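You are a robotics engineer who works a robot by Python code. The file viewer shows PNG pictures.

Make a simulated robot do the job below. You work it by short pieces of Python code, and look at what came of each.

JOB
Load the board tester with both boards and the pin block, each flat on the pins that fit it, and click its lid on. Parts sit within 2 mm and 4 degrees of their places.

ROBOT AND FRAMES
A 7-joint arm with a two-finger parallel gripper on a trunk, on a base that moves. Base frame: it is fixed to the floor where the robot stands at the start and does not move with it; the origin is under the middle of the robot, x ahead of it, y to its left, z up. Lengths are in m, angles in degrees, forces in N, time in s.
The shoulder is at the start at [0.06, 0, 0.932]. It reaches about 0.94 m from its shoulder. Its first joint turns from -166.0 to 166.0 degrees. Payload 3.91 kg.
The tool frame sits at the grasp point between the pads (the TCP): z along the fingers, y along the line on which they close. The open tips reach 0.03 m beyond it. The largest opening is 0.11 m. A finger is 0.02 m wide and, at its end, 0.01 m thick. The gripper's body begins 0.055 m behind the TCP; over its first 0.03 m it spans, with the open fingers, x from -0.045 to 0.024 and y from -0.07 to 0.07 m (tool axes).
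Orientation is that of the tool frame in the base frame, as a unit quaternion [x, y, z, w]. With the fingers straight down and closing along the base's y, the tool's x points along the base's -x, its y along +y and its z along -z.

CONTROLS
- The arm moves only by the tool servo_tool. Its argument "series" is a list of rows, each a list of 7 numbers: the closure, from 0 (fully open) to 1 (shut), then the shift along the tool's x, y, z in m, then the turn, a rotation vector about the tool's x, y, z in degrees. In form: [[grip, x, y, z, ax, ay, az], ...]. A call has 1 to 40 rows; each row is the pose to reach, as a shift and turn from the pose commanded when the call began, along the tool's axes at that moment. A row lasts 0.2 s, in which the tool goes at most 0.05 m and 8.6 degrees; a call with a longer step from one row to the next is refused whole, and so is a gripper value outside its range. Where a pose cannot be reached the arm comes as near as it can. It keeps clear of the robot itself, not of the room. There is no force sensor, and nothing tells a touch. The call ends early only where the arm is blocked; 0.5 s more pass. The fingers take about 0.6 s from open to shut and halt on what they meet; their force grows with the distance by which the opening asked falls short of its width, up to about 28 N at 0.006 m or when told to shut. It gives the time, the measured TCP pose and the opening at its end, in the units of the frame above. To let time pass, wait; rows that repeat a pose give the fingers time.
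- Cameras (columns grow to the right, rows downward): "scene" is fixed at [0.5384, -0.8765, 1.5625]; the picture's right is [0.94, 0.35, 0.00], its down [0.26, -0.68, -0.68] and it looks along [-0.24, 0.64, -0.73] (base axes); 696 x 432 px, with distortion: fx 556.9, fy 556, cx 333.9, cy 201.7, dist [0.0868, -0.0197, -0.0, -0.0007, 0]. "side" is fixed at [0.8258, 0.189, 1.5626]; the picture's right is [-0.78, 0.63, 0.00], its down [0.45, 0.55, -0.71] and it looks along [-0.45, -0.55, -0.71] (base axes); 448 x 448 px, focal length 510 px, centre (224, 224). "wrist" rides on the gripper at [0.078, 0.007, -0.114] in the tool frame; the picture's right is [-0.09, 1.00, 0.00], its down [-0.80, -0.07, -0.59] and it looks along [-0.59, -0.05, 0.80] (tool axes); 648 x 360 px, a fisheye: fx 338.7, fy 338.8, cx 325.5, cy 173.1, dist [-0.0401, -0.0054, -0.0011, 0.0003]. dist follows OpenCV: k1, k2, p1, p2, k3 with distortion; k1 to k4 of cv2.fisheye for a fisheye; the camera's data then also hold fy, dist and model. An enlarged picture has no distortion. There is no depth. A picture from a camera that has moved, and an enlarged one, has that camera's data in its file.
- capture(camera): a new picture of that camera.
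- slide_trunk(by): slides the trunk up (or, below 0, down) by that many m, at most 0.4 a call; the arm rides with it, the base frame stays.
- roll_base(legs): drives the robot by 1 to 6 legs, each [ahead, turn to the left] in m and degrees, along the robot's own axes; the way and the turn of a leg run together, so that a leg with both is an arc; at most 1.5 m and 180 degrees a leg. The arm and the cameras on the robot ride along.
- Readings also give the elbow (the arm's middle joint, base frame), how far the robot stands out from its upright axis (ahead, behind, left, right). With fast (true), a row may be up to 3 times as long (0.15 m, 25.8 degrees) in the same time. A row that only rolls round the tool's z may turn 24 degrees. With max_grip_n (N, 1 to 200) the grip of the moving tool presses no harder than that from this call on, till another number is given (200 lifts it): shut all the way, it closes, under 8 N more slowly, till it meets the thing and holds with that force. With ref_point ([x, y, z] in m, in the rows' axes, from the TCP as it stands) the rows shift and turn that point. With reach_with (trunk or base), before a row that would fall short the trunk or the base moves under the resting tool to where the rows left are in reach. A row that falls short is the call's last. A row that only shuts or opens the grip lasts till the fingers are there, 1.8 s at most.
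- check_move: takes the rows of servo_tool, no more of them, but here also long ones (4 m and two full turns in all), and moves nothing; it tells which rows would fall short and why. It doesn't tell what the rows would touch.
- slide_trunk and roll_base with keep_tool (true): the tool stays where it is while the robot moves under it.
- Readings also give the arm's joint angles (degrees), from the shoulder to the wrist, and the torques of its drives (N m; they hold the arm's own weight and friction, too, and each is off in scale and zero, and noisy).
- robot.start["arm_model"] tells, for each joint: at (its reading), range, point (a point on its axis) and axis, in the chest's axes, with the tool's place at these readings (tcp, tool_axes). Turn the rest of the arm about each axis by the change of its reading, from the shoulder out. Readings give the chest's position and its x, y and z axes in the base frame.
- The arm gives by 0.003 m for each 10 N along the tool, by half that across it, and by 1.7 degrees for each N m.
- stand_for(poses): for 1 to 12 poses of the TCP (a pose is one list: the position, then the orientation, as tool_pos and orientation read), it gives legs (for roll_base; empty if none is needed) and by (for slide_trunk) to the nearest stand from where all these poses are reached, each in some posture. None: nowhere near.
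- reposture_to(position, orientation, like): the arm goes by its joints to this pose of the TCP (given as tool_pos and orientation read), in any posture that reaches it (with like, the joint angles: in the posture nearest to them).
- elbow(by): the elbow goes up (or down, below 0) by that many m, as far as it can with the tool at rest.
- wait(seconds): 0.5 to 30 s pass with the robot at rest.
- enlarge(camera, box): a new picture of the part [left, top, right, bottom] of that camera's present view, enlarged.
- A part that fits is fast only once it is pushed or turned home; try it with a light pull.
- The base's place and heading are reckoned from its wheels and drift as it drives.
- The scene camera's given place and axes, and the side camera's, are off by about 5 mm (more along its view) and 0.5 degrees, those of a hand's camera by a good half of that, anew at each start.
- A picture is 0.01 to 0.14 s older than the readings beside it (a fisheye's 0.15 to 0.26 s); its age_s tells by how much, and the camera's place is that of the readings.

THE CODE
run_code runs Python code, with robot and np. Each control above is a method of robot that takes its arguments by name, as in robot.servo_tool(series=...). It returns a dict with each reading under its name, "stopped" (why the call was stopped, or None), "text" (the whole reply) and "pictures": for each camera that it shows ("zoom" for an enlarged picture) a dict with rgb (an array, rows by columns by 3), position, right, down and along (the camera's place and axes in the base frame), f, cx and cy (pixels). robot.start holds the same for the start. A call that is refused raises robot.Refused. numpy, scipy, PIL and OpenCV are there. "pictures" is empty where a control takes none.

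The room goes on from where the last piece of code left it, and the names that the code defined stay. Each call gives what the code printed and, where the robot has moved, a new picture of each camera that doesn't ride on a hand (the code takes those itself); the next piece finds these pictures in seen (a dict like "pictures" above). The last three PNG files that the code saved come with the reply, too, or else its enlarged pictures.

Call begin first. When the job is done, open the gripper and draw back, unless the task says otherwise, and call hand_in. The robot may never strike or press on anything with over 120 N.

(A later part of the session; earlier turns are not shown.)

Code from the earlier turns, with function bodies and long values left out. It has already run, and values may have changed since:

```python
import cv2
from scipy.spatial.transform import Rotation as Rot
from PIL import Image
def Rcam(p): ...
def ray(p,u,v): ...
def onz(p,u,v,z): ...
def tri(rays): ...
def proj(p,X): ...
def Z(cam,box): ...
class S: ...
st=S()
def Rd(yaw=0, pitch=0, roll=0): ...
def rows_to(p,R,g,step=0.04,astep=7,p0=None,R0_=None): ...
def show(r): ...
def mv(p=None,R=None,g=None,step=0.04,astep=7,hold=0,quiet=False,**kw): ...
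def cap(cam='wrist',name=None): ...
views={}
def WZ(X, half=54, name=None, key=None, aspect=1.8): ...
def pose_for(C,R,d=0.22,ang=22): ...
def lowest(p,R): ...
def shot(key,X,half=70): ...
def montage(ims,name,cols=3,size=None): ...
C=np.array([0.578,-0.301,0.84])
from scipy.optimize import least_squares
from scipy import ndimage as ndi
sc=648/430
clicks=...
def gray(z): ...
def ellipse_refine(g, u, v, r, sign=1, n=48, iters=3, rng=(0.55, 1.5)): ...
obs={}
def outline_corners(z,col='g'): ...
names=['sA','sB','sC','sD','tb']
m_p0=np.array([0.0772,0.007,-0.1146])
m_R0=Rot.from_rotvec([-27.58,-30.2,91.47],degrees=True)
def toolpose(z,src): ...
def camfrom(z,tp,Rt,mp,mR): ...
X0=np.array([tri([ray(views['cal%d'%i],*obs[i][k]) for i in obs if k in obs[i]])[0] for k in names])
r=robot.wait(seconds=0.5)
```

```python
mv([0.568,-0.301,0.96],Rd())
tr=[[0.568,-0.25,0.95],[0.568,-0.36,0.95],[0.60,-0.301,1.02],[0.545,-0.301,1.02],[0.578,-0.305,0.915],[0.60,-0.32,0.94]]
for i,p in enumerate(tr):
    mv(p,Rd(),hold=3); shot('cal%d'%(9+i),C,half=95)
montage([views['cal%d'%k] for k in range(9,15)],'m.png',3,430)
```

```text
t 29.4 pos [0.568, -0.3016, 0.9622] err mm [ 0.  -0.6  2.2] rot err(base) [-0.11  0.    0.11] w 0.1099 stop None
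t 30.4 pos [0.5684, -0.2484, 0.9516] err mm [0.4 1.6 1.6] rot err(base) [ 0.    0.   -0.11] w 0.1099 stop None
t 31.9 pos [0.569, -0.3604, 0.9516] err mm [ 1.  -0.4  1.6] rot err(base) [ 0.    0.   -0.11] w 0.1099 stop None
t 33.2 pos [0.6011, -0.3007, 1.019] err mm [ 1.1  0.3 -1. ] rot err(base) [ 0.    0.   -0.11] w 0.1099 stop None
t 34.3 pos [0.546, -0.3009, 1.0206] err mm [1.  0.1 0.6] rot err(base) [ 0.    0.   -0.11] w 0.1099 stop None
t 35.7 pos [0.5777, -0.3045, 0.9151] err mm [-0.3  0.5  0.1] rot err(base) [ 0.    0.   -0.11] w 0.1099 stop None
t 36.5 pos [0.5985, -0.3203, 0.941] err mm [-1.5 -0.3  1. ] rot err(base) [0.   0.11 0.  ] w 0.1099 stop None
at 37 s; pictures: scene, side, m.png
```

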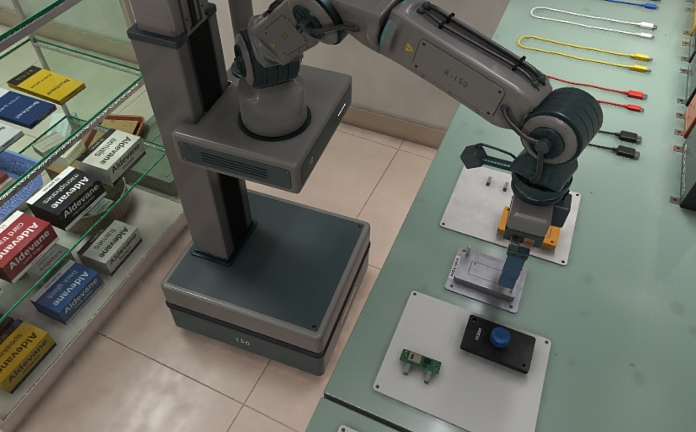

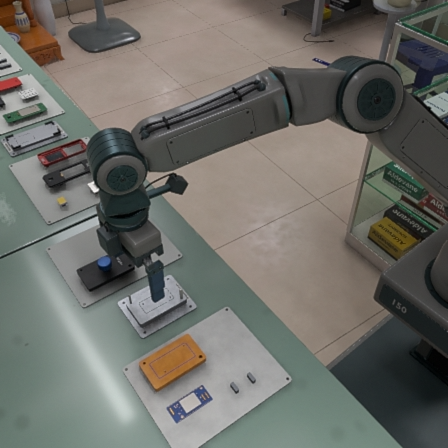

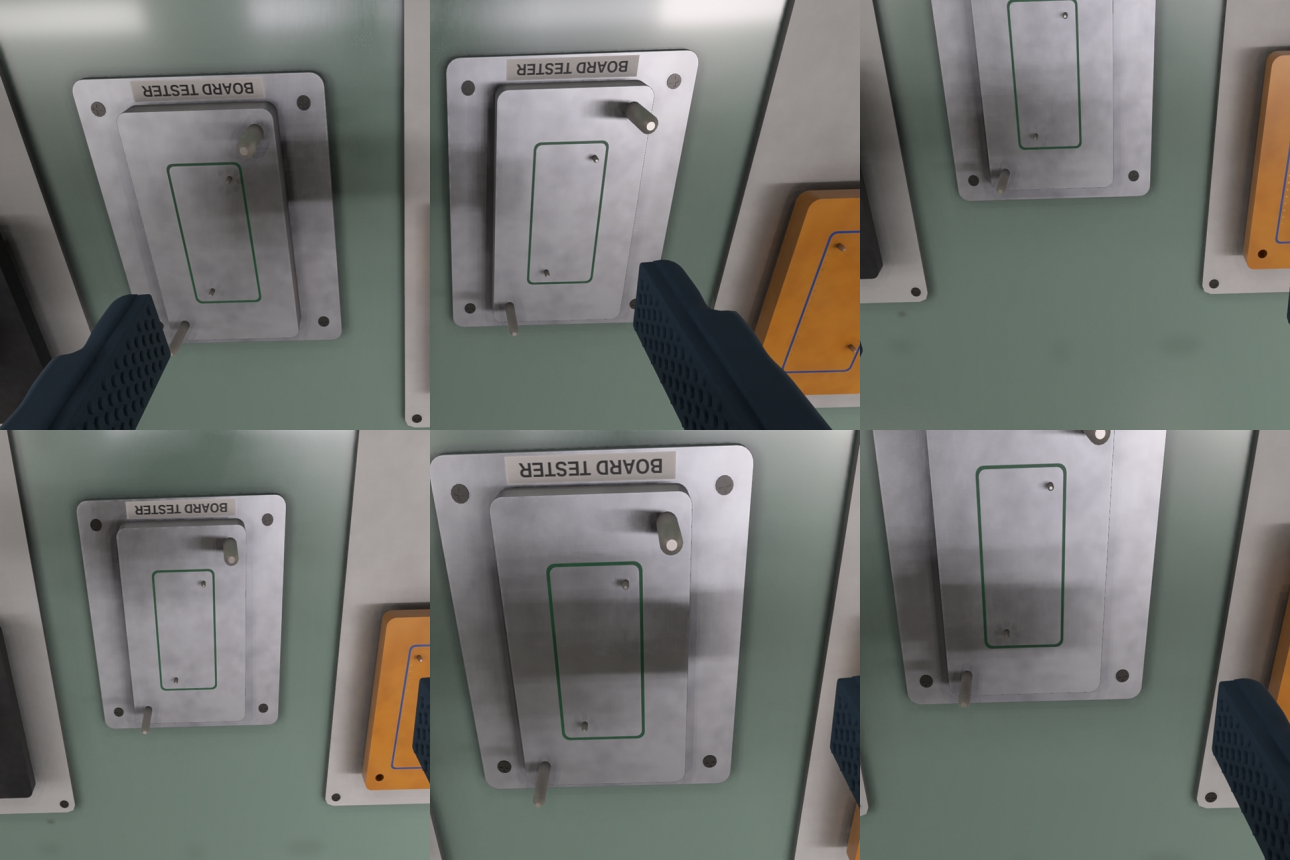

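```python
clicks2={9:dict(sA=(98,108),sB=(303,102),sC=(323,321)),
10:dict(sA=(468,88),sB=(673,81),sD=(470,308),tb=(651,125)),
11:dict(sC=(1133,176),sD=(973,180)),
12:dict(sA=(96,524),sB=(267,519),sC=(263,708),sD=(118,712)),
13:dict(sA=(460,493),sB=(724,485),sC=(709,761),sD=(504,766),tb=(672,545)),
14:dict(sC=(1122,675),sD=(926,681))}
for i,cl in clicks2.items():
    z=views['cal%d'%i]; g=gray(z); obs[i]={}
    for k,(u,v) in cl.items():
        u=(u%430+.5)*sc-.5; v=(v%430+.5)*sc-.5
        if k[0]=='s':
            X=onz(z,u,v,0.827); r=0.003*z['f']/((X-z['position'])@z['along'])
            c_,ab,e=ellipse_refine(g,u,v,r,1)
        else: c_,ab,e=ellipse_refine(g,u,v,6.3,-1)
        if np.linalg.norm(c_-[u,v])<2.5 and e<0.3: obs[i][k]=c_
        else: print('bad',i,k,c_-[u,v],ab,e)
# outline corners
def line_corners(mask_w):
    ys,xs=np.nonzero(mask_w>0); P=np.c_[xs,ys].astype(float); W=mask_w[ys,xs]
    hull=cv2.convexHull(P.astype(np.float32)); 
    q=cv2.approxPolyDP(hull,18,True)[:,0].astype(float)
    if len(q)!=4: return None
    for it in range(4):
        L=[]
        for j in range(4):
            a_,b_=q[j],q[(j+1)%4]; d=b_-a_; l=np.linalg.norm(d); d/=l; n=np.array([-d[1],d[0]])
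            t=(P-a_)@d; e=(P-a_)@n; m=(t>0.16*l)&(t<0.84*l)&(np.abs(e)<(9 if it==0 else 4))
            c_=np.average(P[m],0,W[m]); cov=np.cov((P[m]-c_).T,aweights=W[m]); n=np.linalg.eigh(cov)[1][:,0]; L.append(np.r_[n,-n@c_])
        q=np.array([np.cross(L[j-1],L[j]) for j in range(4)]); q=q[:,:2]/q[:,2:]
    return q
ref={'oA':[0.552,-0.316],'oB':[0.554,-0.287],'oC':[0.610,-0.29],'oD':[0.608,-0.318]}
for i in obs:
    z=views['cal%d'%i]; s=outline_corners(z)
    poly=proj(z,np.array([[0.543,-0.335,0.838],[0.545,-0.28,0.838],[0.622,-0.284,0.838],[0.618,-0.338,0.838]]))
    m=np.zeros(s.shape,np.uint8); cv2.fillPoly(m,[poly.round().astype(np.int32)],1)
    W=np.clip(s-0.02,0,None)*m; lab,n=ndi.label(ndi.binary_dilation(W>0.08,iterations=2)); 
    best=max(range(1,n+1),key=lambda k:np.ptp(np.nonzero(lab==k)[0])*np.ptp(np.nonzero(lab==k)[1]))
    # use linear colour difference as weight
    im=z['rgb'].astype(float); Wl=np.clip(im[...,1]-(im[...,0]+im[...,2])/2+2,0,None)*(lab==best)
    try: q=line_corners(Wl)
    except Exception as ex: q=None
    if q is None or i==11: print('no outline',i); continue
    Xs=np.array([onz(z,u,v,0.838)[:2] for u,v in q]); cen=Xs.mean(0)
    for uv,X in zip(q,Xs):
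        d=X-cen; k={(0,0):'oA',(0,1):'oB',(1,1):'oC',(1,0):'oD'}[(int(d[0]>0),int(d[1]>0))]; obs[i][k]=uv
names=['sA','sB','sC','sD','tb','oA','oB','oC','oD']
X0=np.array([tri([ray(views['cal%d'%i],*obs[i][k]) for i in obs if k in obs[i]])[0] for k in names])
ids=list(obs)
def res(x,ret=False):
    mp=m_p0+x[:3]; mR=m_R0*Rot.from_rotvec(x[3:6]); X=x[6:6+3*len(names)].reshape(-1,3); E=x[6+3*len(names):].reshape(-1,6); out=[]
    for n_,i in enumerate(ids):
        z=views['cal%d'%i]; tp,Rt=toolpose(z,'meas')
        q=camfrom(z,tp+E[n_,:3],Rot.from_rotvec(E[n_,3:])*Rt,mp,mR)
        ks=[j for j,k in enumerate(names) if k in obs[i]]
        out+=list(((proj(q,X[ks])-np.array([obs[i][names[j]] for j in ks]))/0.25).ravel())
    if ret: return np.array(out)*0.25
    return np.r_[out,E[:,:3].ravel()/0.0003,E[:,3:].ravel()/np.radians(0.06),x[:3]/0.003,x[3:6]/np.radians(0.4)]
s=least_squares(res,np.r_[np.zeros(6),X0.ravel(),np.zeros(6*len(ids))],x_scale=1e-3,loss='soft_l1',f_scale=2)
print('rms px',np.sqrt(np.mean(res(s.x,True)**2)),s.x[:3]*1000,np.degrees(s.x[3:6]))
XF=dict(zip(names,s.x[6:6+3*len(names)].reshape(-1,3)));print(XF)
E=s.x[6+3*len(names):].reshape(-1,6); print(np.c_[E[:,:3]*1000,np.degrees(E[:,3:])].round(2))
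cov=np.linalg.inv(s.jac.T@s.jac); print('sd',np.sqrt(np.diag(cov))[:9]*1000)
MP=m_p0+s.x[:3]; MR=m_R0*Rot.from_rotvec(s.x[3:6])
for n_,i in enumerate(ids): views['cal%d'%i]['E']=E[n_]
```

```text
no outline 5
no outline 6
no outline 11
rms px 0.06160292661493384 [ 3.9197  3.5886 -4.3387] [-0.0773  0.1834  0.1039]
{'sA': array([ 0.53  , -0.3455,  0.8224]), 'sB': array([ 0.5345, -0.2694,  0.8224]), 'sC': array([ 0.6267, -0.2749,  0.8223]), 'sD': array([ 0.6221, -0.351 ,  0.8223]), 'tb': array([ 0.5406, -0.2868,  0.8583]), 'oA': array([ 0.549 , -0.322 ,  0.8342]), 'oB': array([ 0.5506, -0.295 ,  0.8342]), 'oC': array([ 0.6077, -0.2984,  0.8341]), 'oD': array([ 0.6061, -0.3254,  0.8341])}
[[-0.82 -0.48  0.34 -0.03  0.03 -0.04]
 [ 0.18 -0.29  0.28  0.02  0.01  0.07]
 [-0.1  -0.04  0.2  -0.01 -0.01 -0.06]
 [-0.37  0.19 -0.19  0.02 -0.02 -0.09]
 [ 0.1   0.33  0.03  0.05  0.04 -0.  ]
 [ 0.11  0.23 -0.3   0.    0.01  0.12]
 [-0.58  0.02 -0.25 -0.    0.07 -0.2 ]
 [-0.07  0.   -0.02  0.04  0.   -0.07]
 [ 0.16  0.55 -0.91  0.02  0.01  0.01]
 [ 0.14 -0.85  0.17 -0.07 -0.01  0.05]
 [-0.22  0.19 -0.01 -0.   -0.01  0.04]
 [ 0.03 -0.08 -0.05 -0.02 -0.    0.02]
 [ 0.21  0.11  0.1   0.   -0.04  0.06]
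 [ 0.18 -0.83 -0.39 -0.03 -0.01  0.05]
 [ 1.03  0.39  1.25  0.02 -0.07 -0.02]]
sd [0.3839 0.2933 0.834  0.9842 1.3267 1.6518 0.2449 0.2404 0.5392]
at 37 s; pictures: none, as the robot has not moved
```

```python
def cam(z):
    tp=z['tp'].copy(); Rt=Rot.from_quat(z['tq'])
    if 'E' in z: tp=tp+z['E'][:3]; Rt=Rot.from_rotvec(z['E'][3:])*Rt
    else:
        tp2,Rt2=toolpose(z,'cam'); tp=0.6*tp+0.4*tp2
    return camfrom(z,tp,Rt,MP,MR)
for i in ids:
    z=views['cal%d'%i]; tt=z['tp']+z['E'][:3]
    print(i,'meas',((z['tp']-tt)*1000).round(1),'cam',((toolpose(z,'cam')[0]-tt)*1000).round(1),'cmd',((z['cp']-tt)*1000).round(1))
G=np.array([0.517,-0.476,0.827])
mv([0.55,-0.40,0.96],Rd())
for i,o in enumerate([(0,0,0),(0,-20,0),(0,0,20),(0,0,-20),(0,20,0),(-60,0,0)]):
    R=Rd(*o); p=pose_for(G,R,d=0.215)
    if lowest(p,R)<0.875: p[2]+=0.875-lowest(p,R)
    t=robot.check_move(series=rows_to(p,R,0))['text']
    if 'every row' not in t: print(o,t); continue
    mv(p,R,hold=3); shot('g%d'%i,G,half=62)
montage([views['g%d'%k] for k in range(6)],'m.png',3)
```

```text
0 meas [ 0.8  0.5 -0.3] cam [ 0.5  0.6 -0.4] cmd [ 2.  -1.4  0.1]
1 meas [-0.2  0.3 -0.3] cam [-0.4 -0.3 -0.6] cmd [ 0.  -0.9 -0.9]
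2 meas [ 0.1  0.  -0.2] cam [ 0.5  1.3 -0.4] cmd [ 0.1 -1.   0.2]
3 meas [ 0.4 -0.2  0.2] cam [-0.1 -0.   0.6] cmd [ 0.  -0.8 -0.8]
4 meas [-0.1 -0.3 -0. ] cam [ 1.9 -0.6 -0.1] cmd [ 1.2 -0.5 -0.2]
5 meas [-0.1 -0.2  0.3] cam [ 0.3 -0.1  0.1] cmd [ 0.6 -1.1 -0.2]
6 meas [ 0.6 -0.   0.3] cam [ 1.3 -0.2  0.9] cmd [-0.3 -0.9 -0.3]
7 meas [ 0.1 -0.   0. ] cam [ 0.5 -0.5  0.4] cmd [ 0.4 -1.  -0.3]
8 meas [-0.2 -0.5  0.9] cam [0.6 1.5 0.8] cmd [-0.   0.2 -0. ]
9 meas [-0.1  0.9 -0.2] cam [-0.7  0.5  0.9] cmd [-0.5 -0.7 -1.8]
10 meas [ 0.2 -0.2  0. ] cam [ 0.2 -1.2  0.3] cmd [-0.8  0.2 -1.6]
11 meas [-0.   0.1  0. ] cam [-0.7  1.6  0.3] cmd [-1.1 -0.2  1. ]
12 meas [-0.2 -0.1 -0.1] cam [-0.9  0.4 -0.6] cmd [-1.2 -0.2 -0.7]
13 meas [-0.2  0.8  0.4] cam [-0.5  0.1 -0.9] cmd [0.1 0.3 0.3]
14 meas [-1.  -0.4 -1.2] cam [-0.  -0.  -0.2] cmd [ 0.5 -0.1 -2.2]
t 37.6 pos [0.5515, -0.3988, 0.9606] err mm [1.5 1.2 0.6] rot err(base) [ 0.11  0.   -0.11] w 0.1099 stop None
t 38.9 pos [0.5165, -0.4766, 0.9131] err mm [ 2.  -0.6  0.8] rot err(base) [ 0.    0.   -0.11] w 0.1099 stop None
t 40.2 pos [0.4871, -0.4749, 0.9069] err mm [1.7 1.1 0.3] rot err(base) [ 0.   -0.04  0.  ] w 0.1099 stop None
t 41.9 pos [0.5156, -0.4455, 0.9269] err mm [1.1 1.3 1.5] rot err(base) [-0.15  0.11 -0.02] w 0.1099 stop None
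(0, 0, -20) would fall short: row 6 (row 6: the arm is stretched; short by 0.01 m and 7.0 degrees; the last pose is in reach with the trunk moved by 0.15 m; with reach_with the robot looks for a place from which the rows are in reach)
(0, 20, 0) would fall short: row 5 (row 5: the arm is stretched; short by 0.006 m and 4.0 degrees; the last pose is in reach with the trunk moved by 0.1 m; with reach_with the robot looks for a place from which the rows are in reach)
t 44.4 pos [0.5158, -0.4725, 0.913] err mm [0.1 1.3 0.7] rot err(base) [ 0.04 -0.16 -0.  ] w 0.1099 stop None
Traceback (most recent call last):
  File "code12", line 19, in <module>
    montage([views['g%d'%k] for k in range(6)],'m.png',3)
             ~~~~~^^^^^^^^^
KeyError: 'g3'
at 44 s; pictures: scene, side, 093_zoom.png, 097_zoom.png, 103_zoom.png
```

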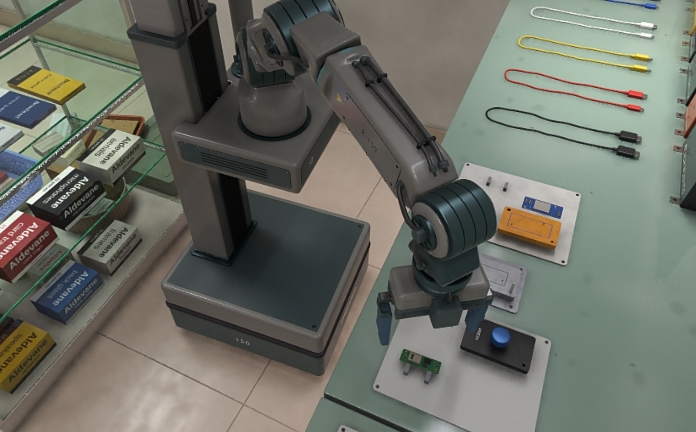

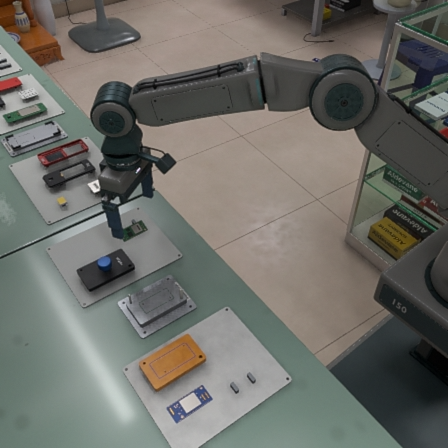

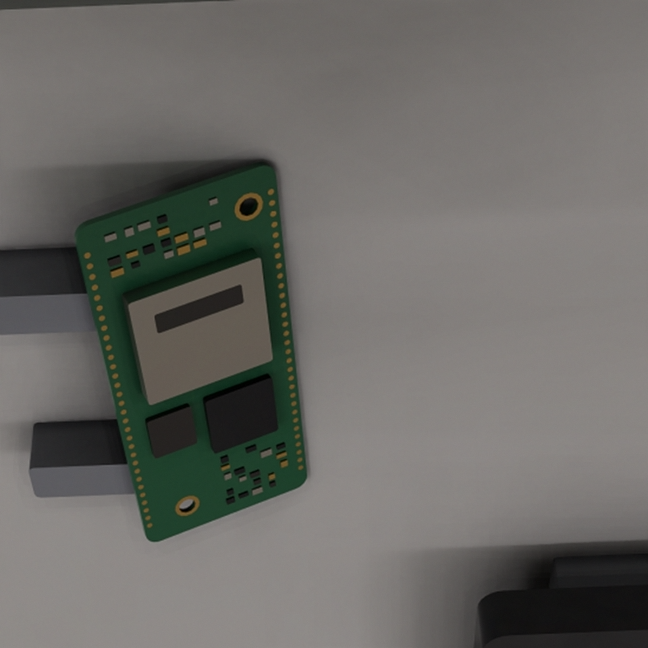

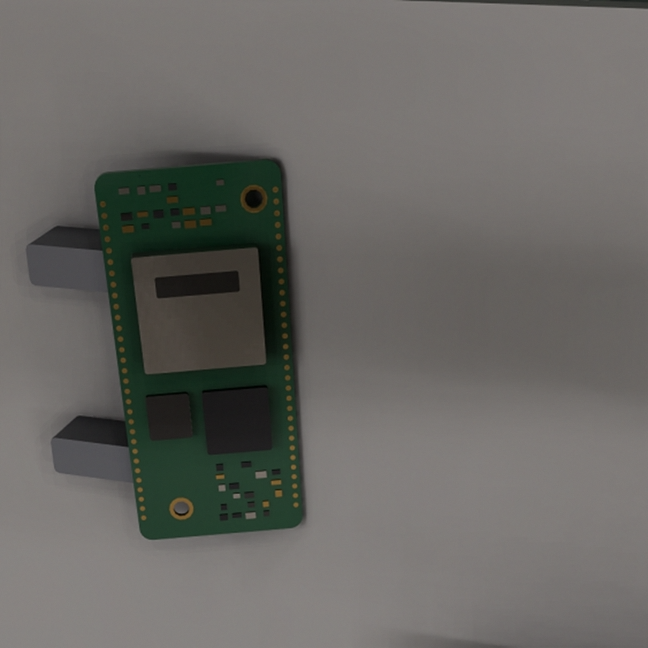

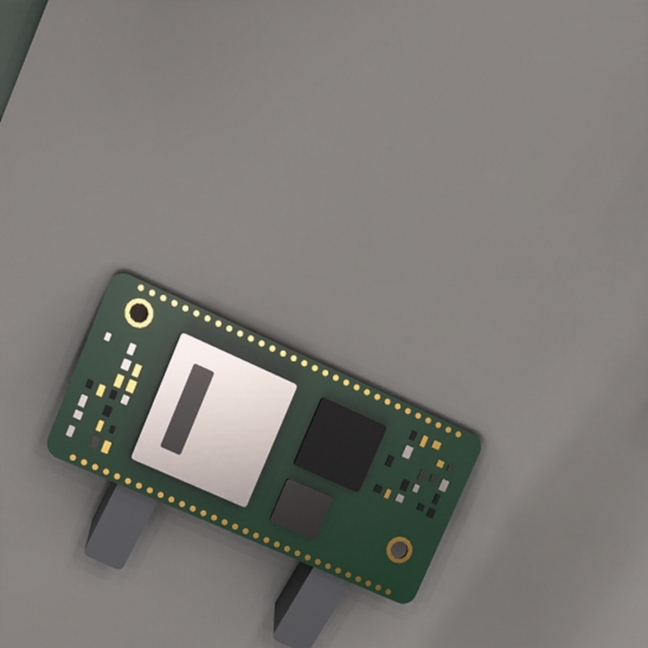

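```python
def goldness(z):
    im=z['rgb'].astype(float); return im[...,0]-im[...,2]
def ring(z,u,v,r):
    return ellipse_refine(goldness(z),u,v,r,-1,rng=(0.75,1.3))
def blob(z,u,v,r=5):
    g=goldness(z)
    for it in range(4):
        Y,X=np.mgrid[int(v)-r-1:int(v)+r+2,int(u)-r-1:int(u)+r+2]; m=(X-u)**2+(Y-v)**2<=r*r
        W=g[Y,X]; W=np.clip(W-(W[m].max()+W[m].min())/2,0,None)*m; u=(W*X).sum()/W.sum(); v=(W*Y).sum()/W.sum()
    return np.array([u,v])
gc={'g1':dict(h1=(248,207),h2=(187,505),pA=(87,255),pB=(271,192),pC=(301,467),pD=(150,525)),
'g2':dict(h1=(253,198),h2=(181,508),pA=(103,204),pB=(275,189),pC=(296,504),pD=(143,517)),
'g5':dict(h1=(138,313),h2=(399,549),pA=(73,457),pB=(141,287),pC=(458,434),pD=(388,591))}
go={}
for k,cl in gc.items():
    go[k]={n:(ring(views[k],*uv,13.5)[0] if n[0]=='h' else blob(views[k],*uv)) for n,uv in cl.items()}
XG={}
for n in gc['g1']:
    XG[n],e=tri([ray(cam(views[k]),*go[k][n]) for k in go]); print(n,XG[n],e)
P=np.array(list(XG.values())); c_=P.mean(0); nrm=np.linalg.svd(P-c_)[2][2]; nrm*=np.sign(nrm[2]); print('normal',nrm,np.degrees(np.arccos(nrm[2])),(P-c_)@nrm)
print('hole dist',np.linalg.norm(XG['h1']-XG['h2']))
print('rest corner', tri([ray(cam(views['g1']),30,465),ray(cam(views['g2']),52,437),ray(cam(views['g5']),274,636)]))
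print('rest corner2', tri([ray(cam(views['g1']),35,496),ray(cam(views['g2']),55,473)]))
print('rest corner bottom', tri([ray(cam(views['g1']),34,423),ray(cam(views['g2']),77,416),ray(cam(views['g5']),275,600)]))
Image.fromarray(views['g0']['rgb']).save('z1.png')
```

```text
h1 [ 0.494  -0.4798  0.8246] [0.48, 0.8, 0.48]
h2 [ 0.54   -0.4947  0.8303] [0.54, 0.88, 0.49]
pA [ 0.4926 -0.4993  0.833 ] [0.49, 0.81, 0.48]
pB [ 0.493  -0.4769  0.8234] [0.46, 0.78, 0.47]
pC [ 0.5414 -0.478   0.8232] [0.52, 0.86, 0.48]
pD [ 0.5409 -0.5004  0.8328] [0.55, 0.89, 0.49]
normal [0.0128 0.394  0.919 ] 23.21812881807213 [-0. -0. -0.  0. -0.  0.]
hole dist 0.048693182835674226
rest corner (array([ 0.5294, -0.5156,  0.8303]), [0.72, 1.02, 0.55])
rest corner2 (array([ 0.5342, -0.5157,  0.8319]), [0.64, 0.64])
rest corner bottom (array([ 0.5292, -0.5151,  0.8219]), [0.24, 1.04, 0.81])
at 44 s; pictures: z1.png
```

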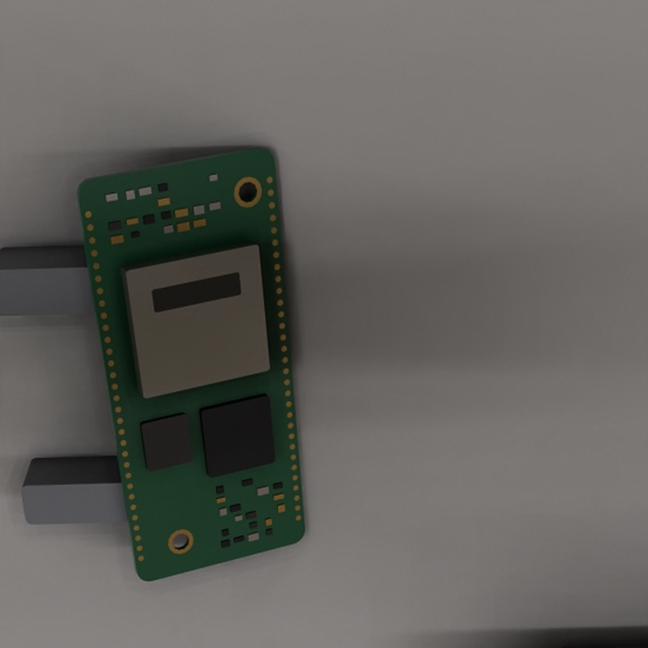

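```python
mv([0.55,-0.42,0.96],Rd())
r=robot.slide_trunk(by=0.12,keep_tool=True); st.r=r; show(r); print(r['joint angles'],r['chest position'])
def survey(tag,X,ors,d,half,zmin=0.88):
    ks=[]
    for i,o in enumerate(ors):
        R=Rd(*o); p=pose_for(X,R,d=d)
        if lowest(p,R)<zmin: p[2]+=zmin-lowest(p,R)
        t=robot.check_move(series=rows_to(p,R,st.g))['text']
        if 'every row' not in t: print(o,t); continue
        mv(p,R,hold=3); shot('%s%d'%(tag,i),X,half=half); ks.append('%s%d'%(tag,i))
    return ks
L=np.array([0.613,-0.427,0.84])
kl=survey('l',L,[(0,0,0),(0,-28,0),(0,0,20),(-70,-15,0)],0.24,85,0.885)
montage([views[k] for k in kl],'m.png',2)
```

```text
t 46.7 pos [0.549, -0.4199, 0.9605] err mm [-1.   0.1  0.5] rot err(base) [ 0.   -0.11  0.  ] w 0.1099 stop None
t 48.8 pos [0.5501, -0.4201, 0.9614] err mm [ 0.1 -0.1  1.4] rot err(base) [-0.11 -0.11 -0.23] w 0.1099 stop None
[54.8, 51.1, 27.6, 65.7, -22.7, 68.1, -27.7] [0.0004, -0.0003, 1.048]
t 49.9 pos [0.6003, -0.4275, 0.949] err mm [-0.8 -0.5  0.5] rot err(base) [-0.11 -0.11 -0.23] w 0.1099 stop None
t 51.4 pos [0.5518, -0.4262, 0.9311] err mm [0.3 0.8 0.9] rot err(base) [ 0.17 -0.02 -0.19] w 0.1099 stop None
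t 53.2 pos [0.6009, -0.389, 0.9428] err mm [-0.2  0.9  0.8] rot err(base) [-0.04  0.11 -0.02] w 0.1099 stop None
t 56.1 pos [0.599, -0.3887, 0.9428] err mm [-0.5  1.1  1.1] rot err(base) [ 0.12  0.18 -0.06] w 0.1099 stop None
at 56 s; pictures: scene, side, m.png
```

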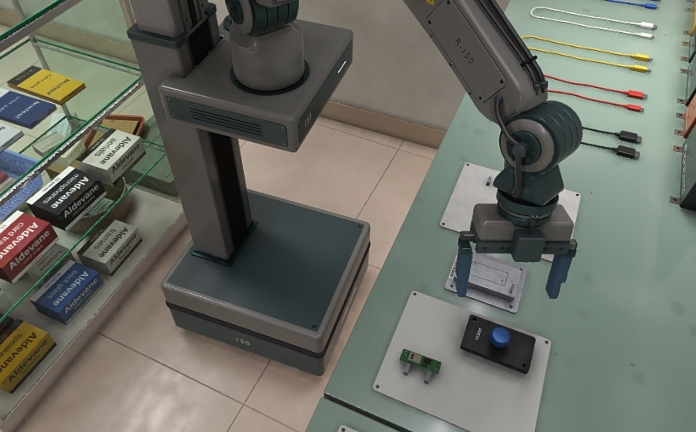

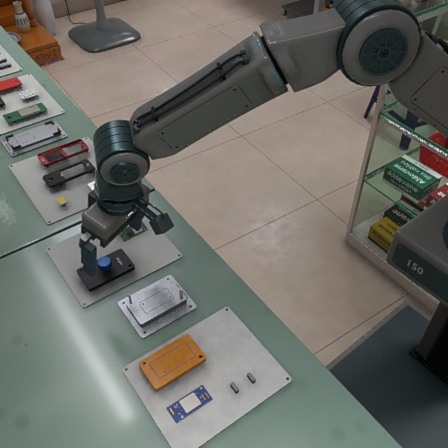

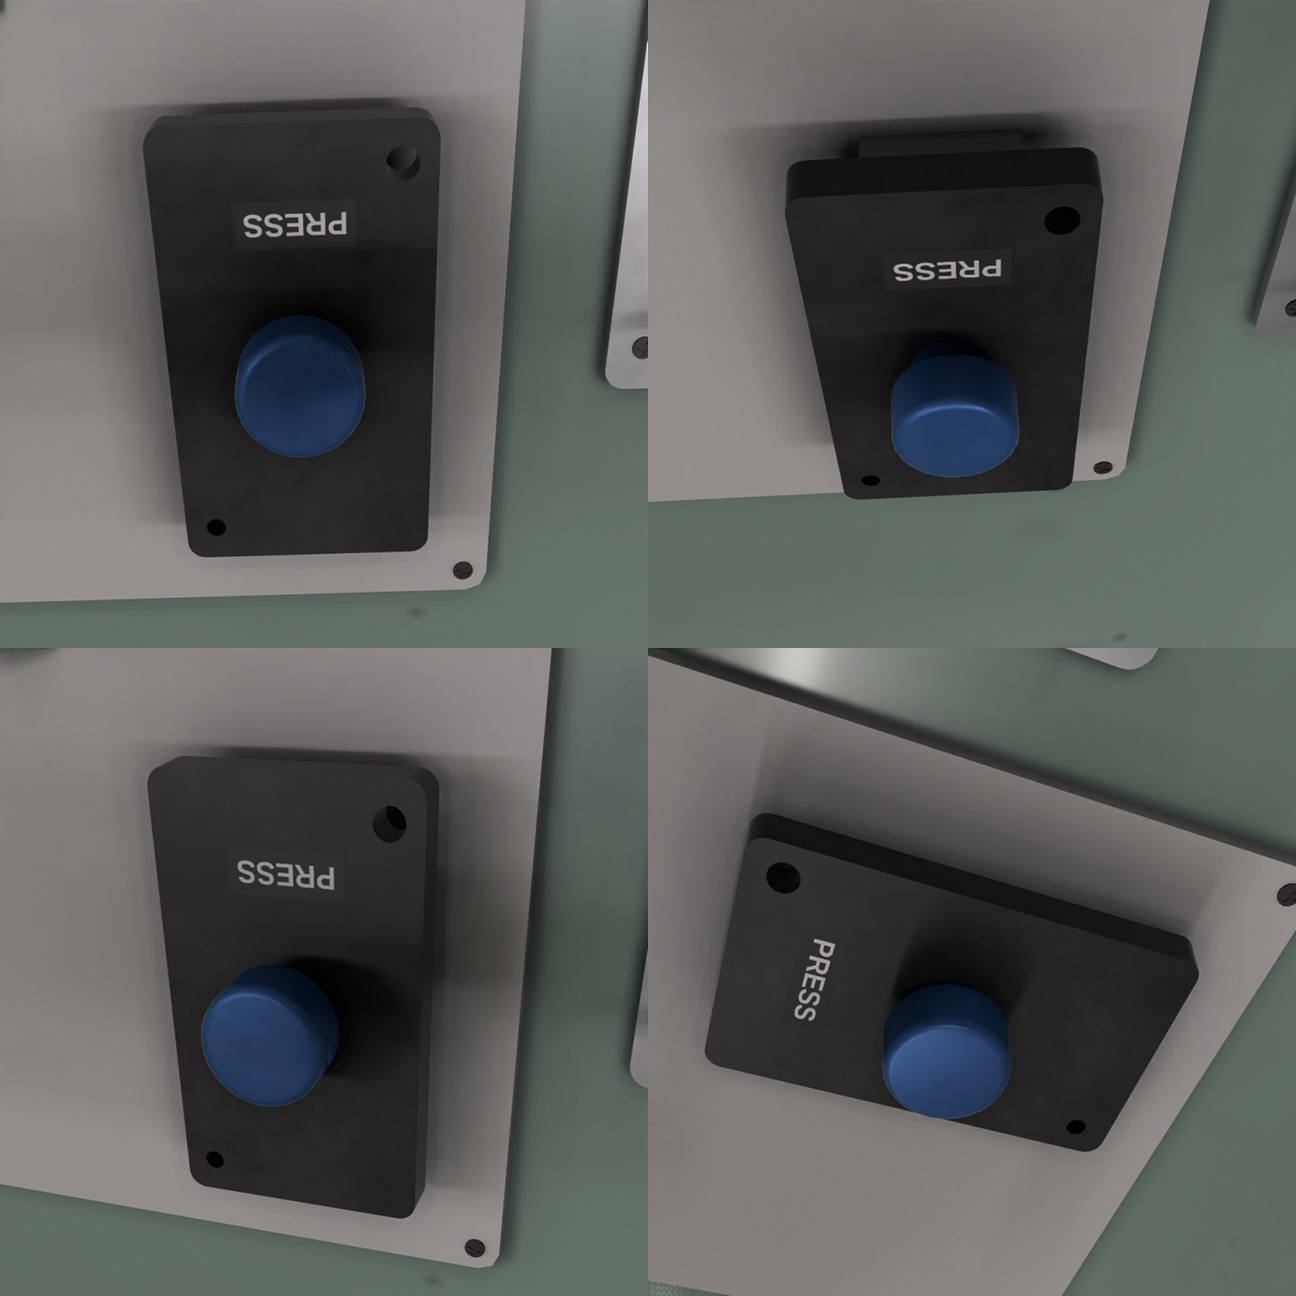

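```python
mv([0.60,-0.30,0.96],Rd())
O=np.array([0.627,-0.193,0.843])
ko=survey('o',O,[(0,0,0),(0,-28,0),(0,0,20),(-70,-15,0),(0,15,0)],0.23,85,0.885)
B=np.array([0.645,-0.125,0.824])
kb=survey('b',B,[(0,0,0),(0,-22,0),(0,0,20),(-70,0,0)],0.215,65,0.875)
montage([views[k] for k in ko[:4]],'m.png',2)
montage([views[k] for k in kb],'m2.png',2)
```

```text
t 58.8 pos [0.5993, -0.2984, 0.96] err mm [-0.7  1.6  0. ] rot err(base) [-0.11  0.    0.11] w 0.1099 stop None
t 60.0 pos [0.6175, -0.1908, 0.941] err mm [-1.3  2.2 -1.3] rot err(base) [-0.11  0.    0.  ] w 0.1099 stop None
t 61.5 pos [0.5725, -0.1919, 0.9276] err mm [-0.7  1.1  0.8] rot err(base) [ 0.03 -0.02 -0.11] w 0.1099 stop None
t 63.5 pos [0.6179, -0.1585, 0.9376] err mm [-0.9  0.6  1.3] rot err(base) [-0.04  0.09 -0.13] w 0.1099 stop None
t 66.4 pos [0.6125, -0.1605, 0.9367] err mm [-3.   1.  -0.1] rot err(base) [0.28 0.22 0.01] w 0.1099 stop None
t 69.3 pos [0.6443, -0.1923, 0.9412] err mm [-0.5  0.7  0.2] rot err(base) [ 0.1  -0.07 -0.13] w 0.1099 stop None
t 70.6 pos [0.6424, -0.1233, 0.91] err mm [-0.1  1.7  0.7] rot err(base) [-0.23 -0.11  0.  ] w 0.1099 stop None
t 72.1 pos [0.6085, -0.1225, 0.907] err mm [-2.2  2.5  0.4] rot err(base) [-0.09 -0.15 -0.13] w 0.1099 stop None
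t 73.8 pos [0.6412, -0.094, 0.9275] err mm [-1.3  1.8  2.1] rot err(base) [-0.28  0.    0.  ] w 0.1099 stop None
t 76.7 pos [0.6432, -0.1204, 0.9107] err mm [-0.9  2.2  1.4] rot err(base) [-0.09  0.07  0.11] w 0.1099 stop None
at 77 s; pictures: scene, side, m.png, m2.png
```

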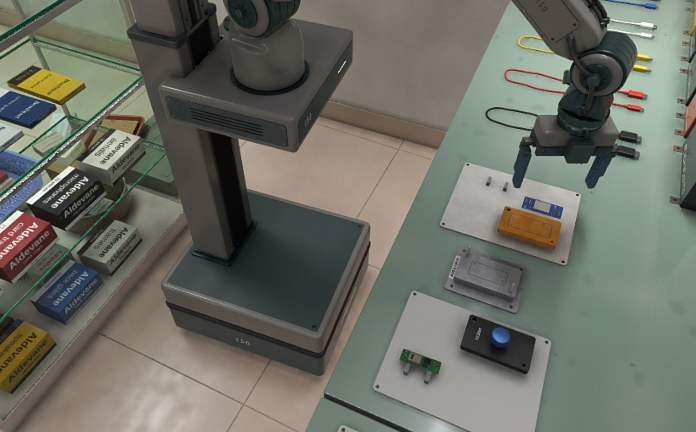

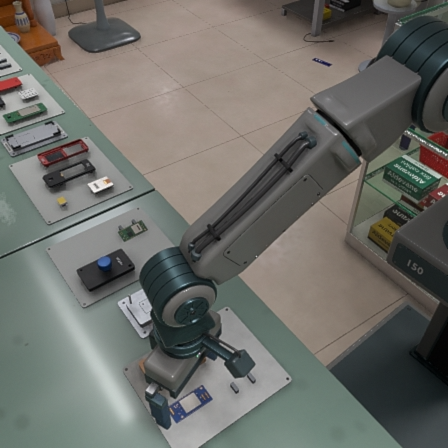

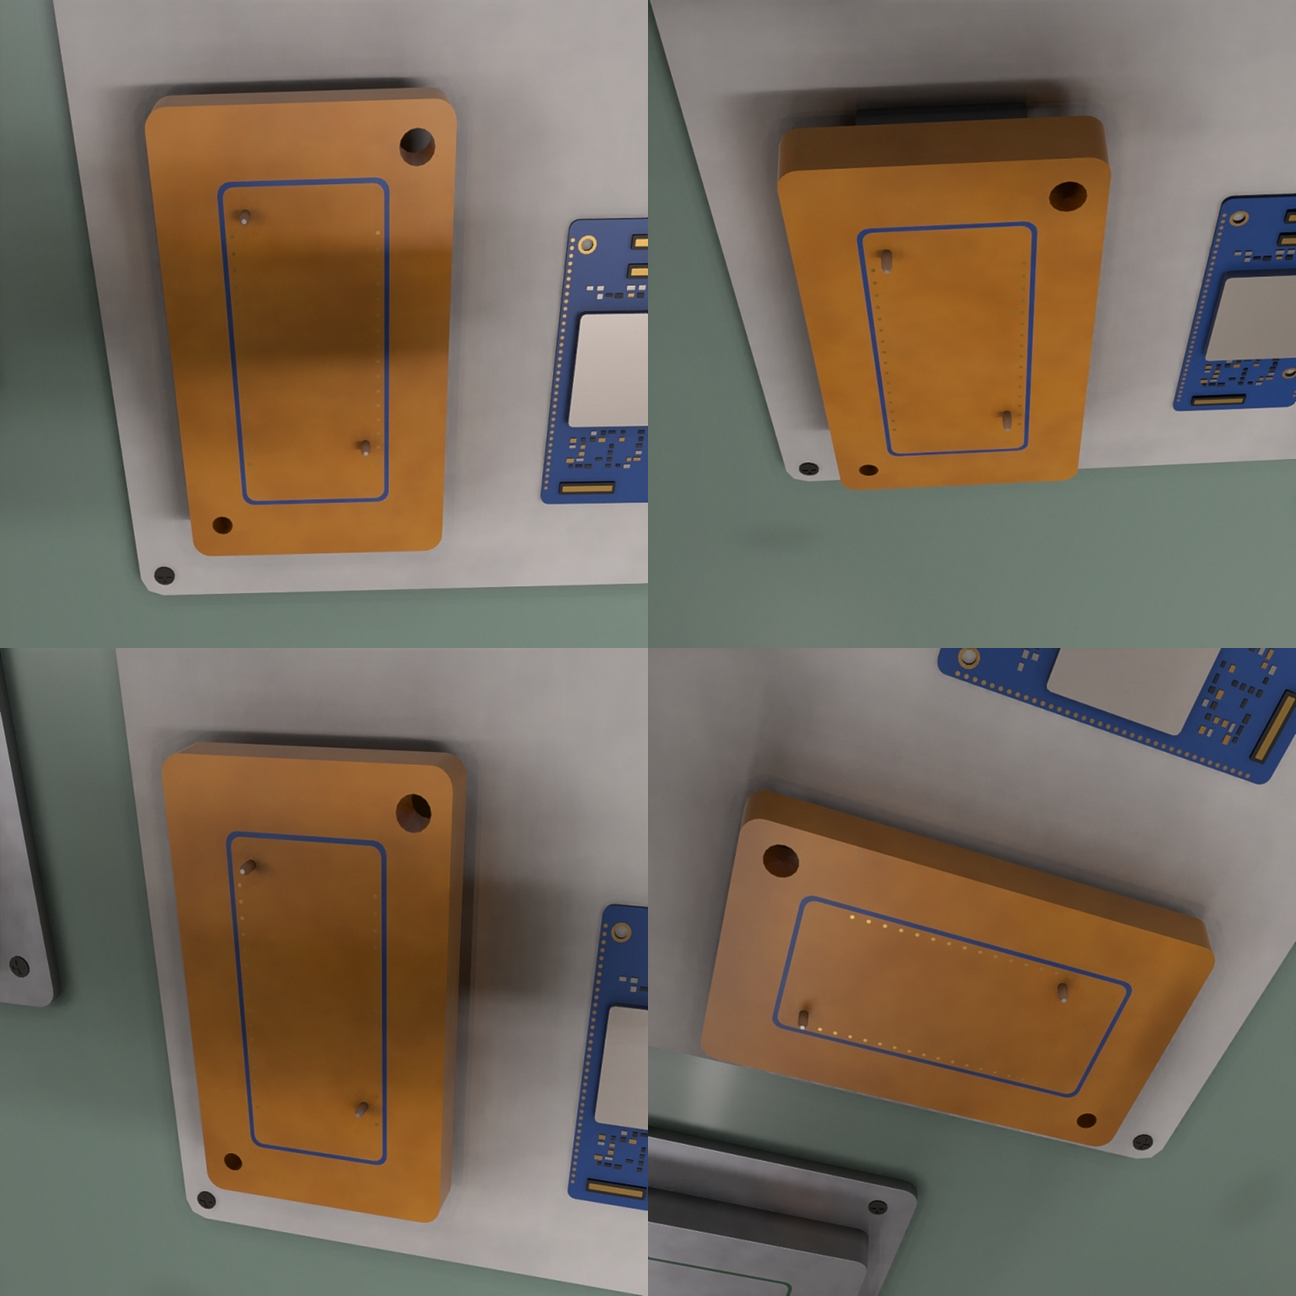

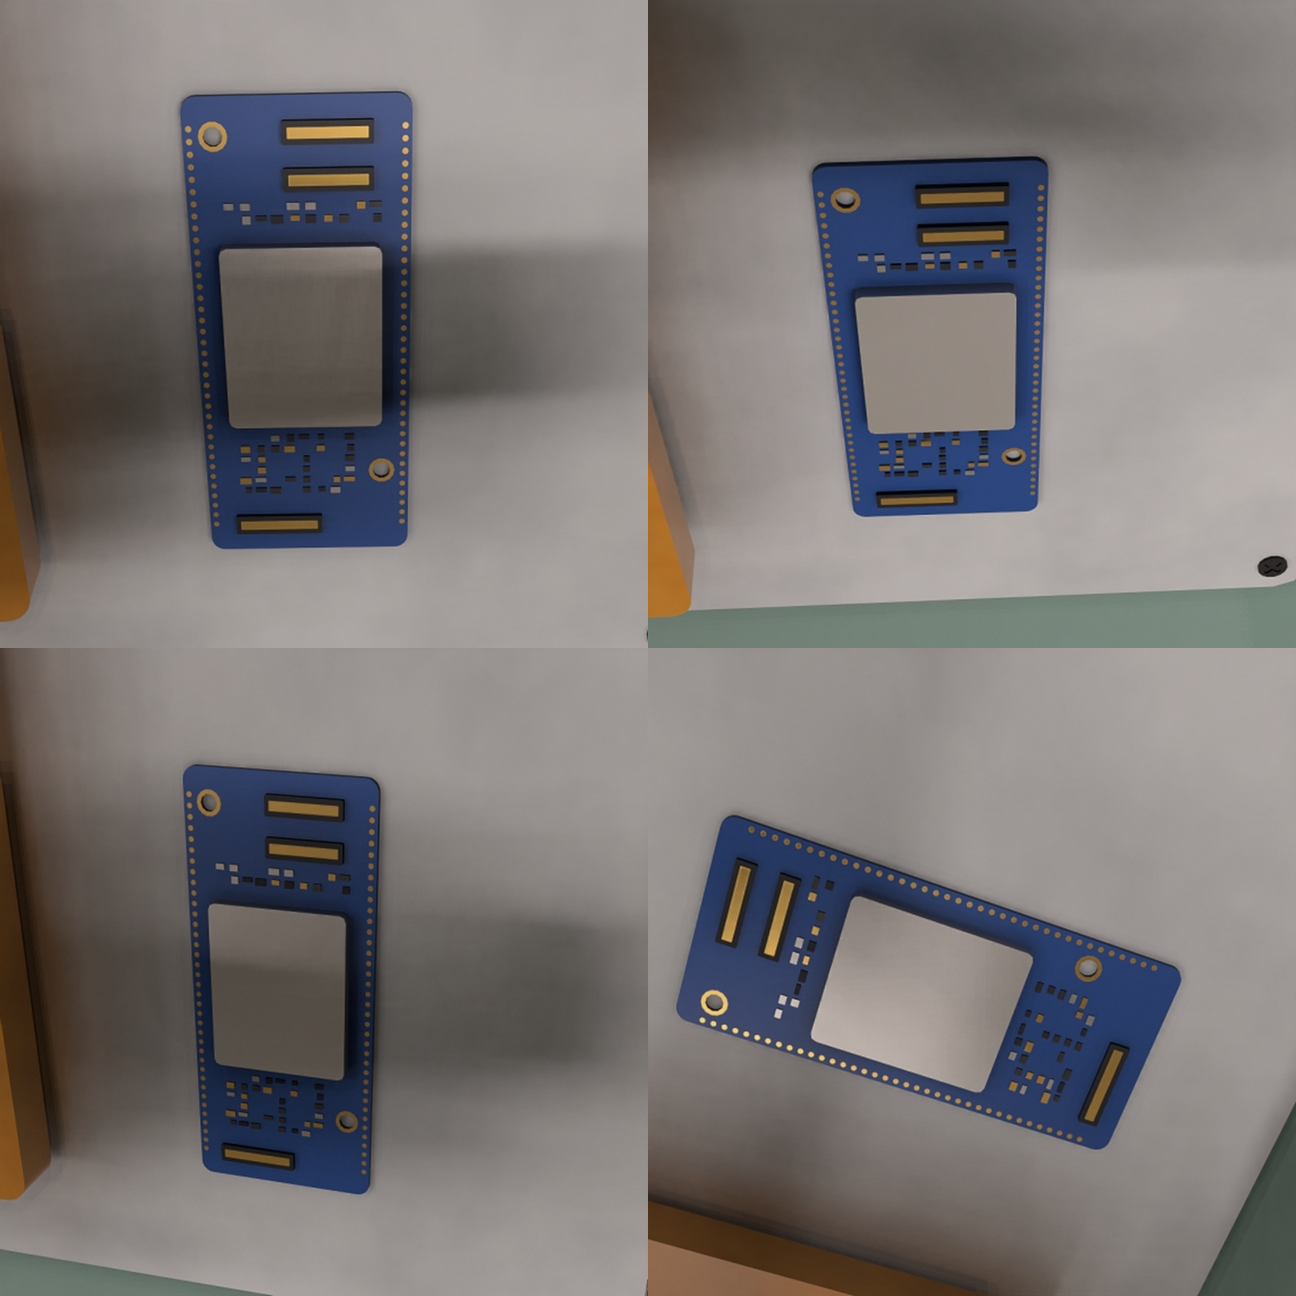

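```python
def ba(ob,sig=0.25,store=True,fixed=None):
    fixed=fixed or {}
    ks=list(ob); nm=sorted({n for k in ks for n in ob[k] if n not in fixed})
    for k in ks: views[k].pop('E',None)
    base={k:cam(views[k]) for k in ks}
    X0=np.array([tri([ray(base[k],*ob[k][n]) for k in ks if n in ob[k]])[0] for n in nm]).reshape(-1,3)
    def res(x,ret=False):
        X=dict(zip(nm,x[:3*len(nm)].reshape(-1,3))); X.update(fixed); E=x[3*len(nm):].reshape(-1,6); out=[]
        for e,k in zip(E,ks):
            z=views[k]; q=camfrom(z,z['tp']+e[:3],Rot.from_rotvec(e[3:])*Rot.from_quat(z['tq']),MP,MR)
            out+=list((proj(q,np.array([X[n] for n in ob[k]]))-np.array(list(ob[k].values()))).ravel())
        out=np.array(out)
        if ret: return out
        return np.r_[out/sig,E[:,:3].ravel()/0.0005,E[:,3:].ravel()/np.radians(0.07)]
    s=least_squares(res,np.r_[X0.ravel(),np.zeros(6*len(ks))],x_scale=1e-3,loss='soft_l1',f_scale=2)
    E=s.x[3*len(nm):].reshape(-1,6)
    print('rms',np.sqrt(np.mean(res(s.x,True)**2)).round(3),'max',np.abs(res(s.x,True)).max().round(2),'E max mm',np.abs(E[:,:3]).max().round(4)*1000)
    if store:
        for e,k in zip(E,ks): views[k]['E']=e
    return dict(zip(nm,s.x[:3*len(nm)].reshape(-1,3)))
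gc['g0']=dict(h1=(247,191),h2=(180,542),pA=(88,214),pB=(270,180),pC=(298,518),pD=(140,558))
go['g0']={n:(ring(views['g0'],*uv,13.5)[0] if n[0]=='h' else blob(views['g0'],*uv)) for n,uv in gc['g0'].items()}
XG=ba(go); print(XG, np.linalg.norm(XG['h1']-XG['h2']))
bc={'b0':dict(h1=(212,136),h2=(381,469),pA=(188,129),pB=(405,125),pC=(402,521),pD=(217,524)),
'b1':dict(h1=(845,200),h2=(1013,456),pA=(820,194),pB=(1041,187),pC=(1032,493),pD=(857,499)),
'b2':dict(h1=(208,802),h2=(346,1121),pA=(188,794),pB=(372,808),pC=(364,1171),pD=(206,1148)),
'b3':dict(h1=(714,1002),h2=(1088,968),pA=(702,1020),pB=(751,829),pC=(1154,968),pD=(1079,1139))}
bo={k:{n:(ring(views[k],uv[0]%648,uv[1]%648,13)[0] if n[0]=='h' else blob(views[k],uv[0]%648,uv[1]%648,4)) for n,uv in cl.items()} for k,cl in bc.items()}
XB=ba(bo); print(XB,np.linalg.norm(XB['h1']-XB['h2']))
def outline(z,kind,poly3):
    im=z['rgb'].astype(float)
    if kind=='g': Wl=im[...,1]-(im[...,0]+im[...,2])/2+2; s=Wl/(im.mean(2)+10)-0.03; th=0.08
    else: s=(im[...,2]-0.75*im[...,0])/(im.mean(2)+10); th=0.15; Wl=np.clip(s+0.35,0,None)
    m=np.zeros(s.shape,np.uint8); cv2.fillPoly(m,[proj(cam(z),poly3).round().astype(np.int32)],1)
    lab,n=ndi.label(ndi.binary_dilation(s*m>th,iterations=2))
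    best=max(range(1,n+1),key=lambda k:np.ptp(np.nonzero(lab==k)[0])*np.ptp(np.nonzero(lab==k)[1]))
    q=line_corners(np.clip(Wl,0,None)*(lab==best)); out={}
    Xs=np.array([onz(cam(z),u,v,poly3[0][2])[:2] for u,v in q]); cen=Xs.mean(0)
    for uv,X in zip(q,Xs):
        d=X-cen; out[{(0,0):'oA',(0,1):'oB',(1,1):'oC',(1,0):'oD'}[(int(d[0]>0),int(d[1]>0))]]=uv
    return out
oc={'o0':dict(Hb=(417,146,17.5),Hs=(222,525,9.5),t1=(244,219),t2=(366,452)),
'o1':dict(Hb=(1068,196,17),Hs=(868,470,8),t1=(887,270),t2=(1007,428)),
'o2':dict(Hb=(413,813,18),Hs=(233,1161,9),t1=(244,872),t2=(359,1114)),
'o3':dict(Hb=(781,861,17),Hs=(1087,1121,9),t1=(802,1026),t2=(1064,1000))}
oo={}
for k,cl in oc.items():
    z=views[k]; oo[k]=outline(z,'b',np.array([[0.585,-0.217,0.843],[0.587,-0.168,0.843],[0.672,-0.172,0.843],[0.67,-0.22,0.843]]))
    for n in('Hb','Hs'):
        c_,ab,e=ellipse_refine(goldness(z),cl[n][0]%648,cl[n][1]%648,cl[n][2],1,rng=(0.55,1.35)); oo[k][n]=c_; print(k,n,c_,ab,e)
XO=ba(oo); print(XO,np.linalg.norm(XO['Hb']-XO['Hs']))
for n in('t1','t2'): print(n,*tri([ray(cam(views[k]),oc[k][n][0]%648,oc[k][n][1]%648) for k in oc]))
```

```text
rms 0.052 max 0.16 E max mm 0.9
{'h1': array([ 0.4938, -0.4799,  0.825 ]), 'h2': array([ 0.5397, -0.4947,  0.8308]), 'pA': array([ 0.4924, -0.4993,  0.8334]), 'pB': array([ 0.4929, -0.477 ,  0.8238]), 'pC': array([ 0.5411, -0.4781,  0.8236]), 'pD': array([ 0.5406, -0.5004,  0.8332])} 0.04856008433890443
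rms 0.044 max 0.1 E max mm 0.8
{'h1': array([ 0.6133, -0.1338,  0.8236]), 'h2': array([ 0.6631, -0.1153,  0.8235]), 'pA': array([ 0.6121, -0.1369,  0.8237]), 'pB': array([ 0.6142, -0.1086,  0.8236]), 'pC': array([ 0.6719, -0.1128,  0.8235]), 'pD': array([ 0.6699, -0.1411,  0.8235])} 0.0530717509627416
o0 Hb [416.8705 146.5492] (17.58458709716797, 19.073997497558594) 0.09459196703423778
o0 Hs [222.0988 524.8875] (8.204657554626465, 9.773622512817383) 0.0734325579222328
o1 Hb [419.6083 196.1695] (14.458632469177246, 18.78765106201172) 0.0904837936965189
o1 Hs [220.1794 469.7379] (5.19024658203125, 9.093422889709473) 0.070481706636275
o2 Hb [412.9746 165.0541] (17.30644989013672, 19.25493621826172) 0.1137803671887247
o2 Hs [232.6158 513.2994] (7.25614595413208, 9.315489768981934) 0.07313015835481457
o3 Hb [132.2543 212.5322] (15.983414649963379, 18.627620697021484) 0.12757343827582757
o3 Hs [438.2046 472.2163] (6.947664260864258, 9.500216484069824) 0.08673999044915896
rms 0.068 max 0.17 E max mm 1.5
{'Hb': array([ 0.5864, -0.1691,  0.8436]), 'Hs': array([ 0.6611, -0.2152,  0.8435]), 'oA': array([ 0.5897, -0.2055,  0.8436]), 'oB': array([ 0.5916, -0.1748,  0.8436]), 'oC': array([ 0.6578, -0.1788,  0.8436]), 'oD': array([ 0.656 , -0.2094,  0.8436])} 0.08776315618467263
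t1 [ 0.5954 -0.2012  0.8476] [0.27, 0.01, 0.28, 0.1]
t2 [ 0.6442 -0.1824  0.8475] [0.14, 0.12, 0.23, 0.27]
at 77 s; pictures: none, as the robot has not moved
```

```python
def zoomat(key,X,half=54,w=None):
    return shot(key,X,half)
mv([0.60,-0.22,0.96],Rd(-80))
C=np.array([0.578,-0.310,0.835])
kf=survey('f',C,[(-93.4,0,0),(-93.4,-22,0),(-93.4,18,0),(-93.4,0,18),(-93.4,0,-18)],0.22,80,0.872)
montage([views[k] for k in kf],'m.png',3)
```

```text
t 77.9 pos [0.5998, -0.2192, 0.9602] err mm [-0.2  0.8  0.2] rot err(base) [-0.15 -0.18 -0.18] w 0.1099 stop None
t 79.2 pos [0.5793, -0.303, 0.9254] err mm [1.  2.6 0.4] rot err(base) [-0.07  0.25  0.08] w 0.1099 stop None
t 80.7 pos [0.582, -0.2713, 0.9175] err mm [1.8 1.  0.7] rot err(base) [-0.12 -0.23  0.06] w 0.1099 stop None
t 82.6 pos [0.5773, -0.332, 0.9231] err mm [0.7 1.6 1.2] rot err(base) [-0.18 -0.04  0.03] w 0.1099 stop None
t 84.1 pos [0.6047, -0.306, 0.9209] err mm [-1.3  1.2  0.3] rot err(base) [-0.31 -0.01 -0.08] w 0.1099 stop None
t 86.0 pos [0.5487, -0.3022, 0.9207] err mm [-1.8  1.7  0.1] rot err(base) [-0.03  0.01 -0.05] w 0.1099 stop None
at 86 s; pictures: scene, side, m.png
```

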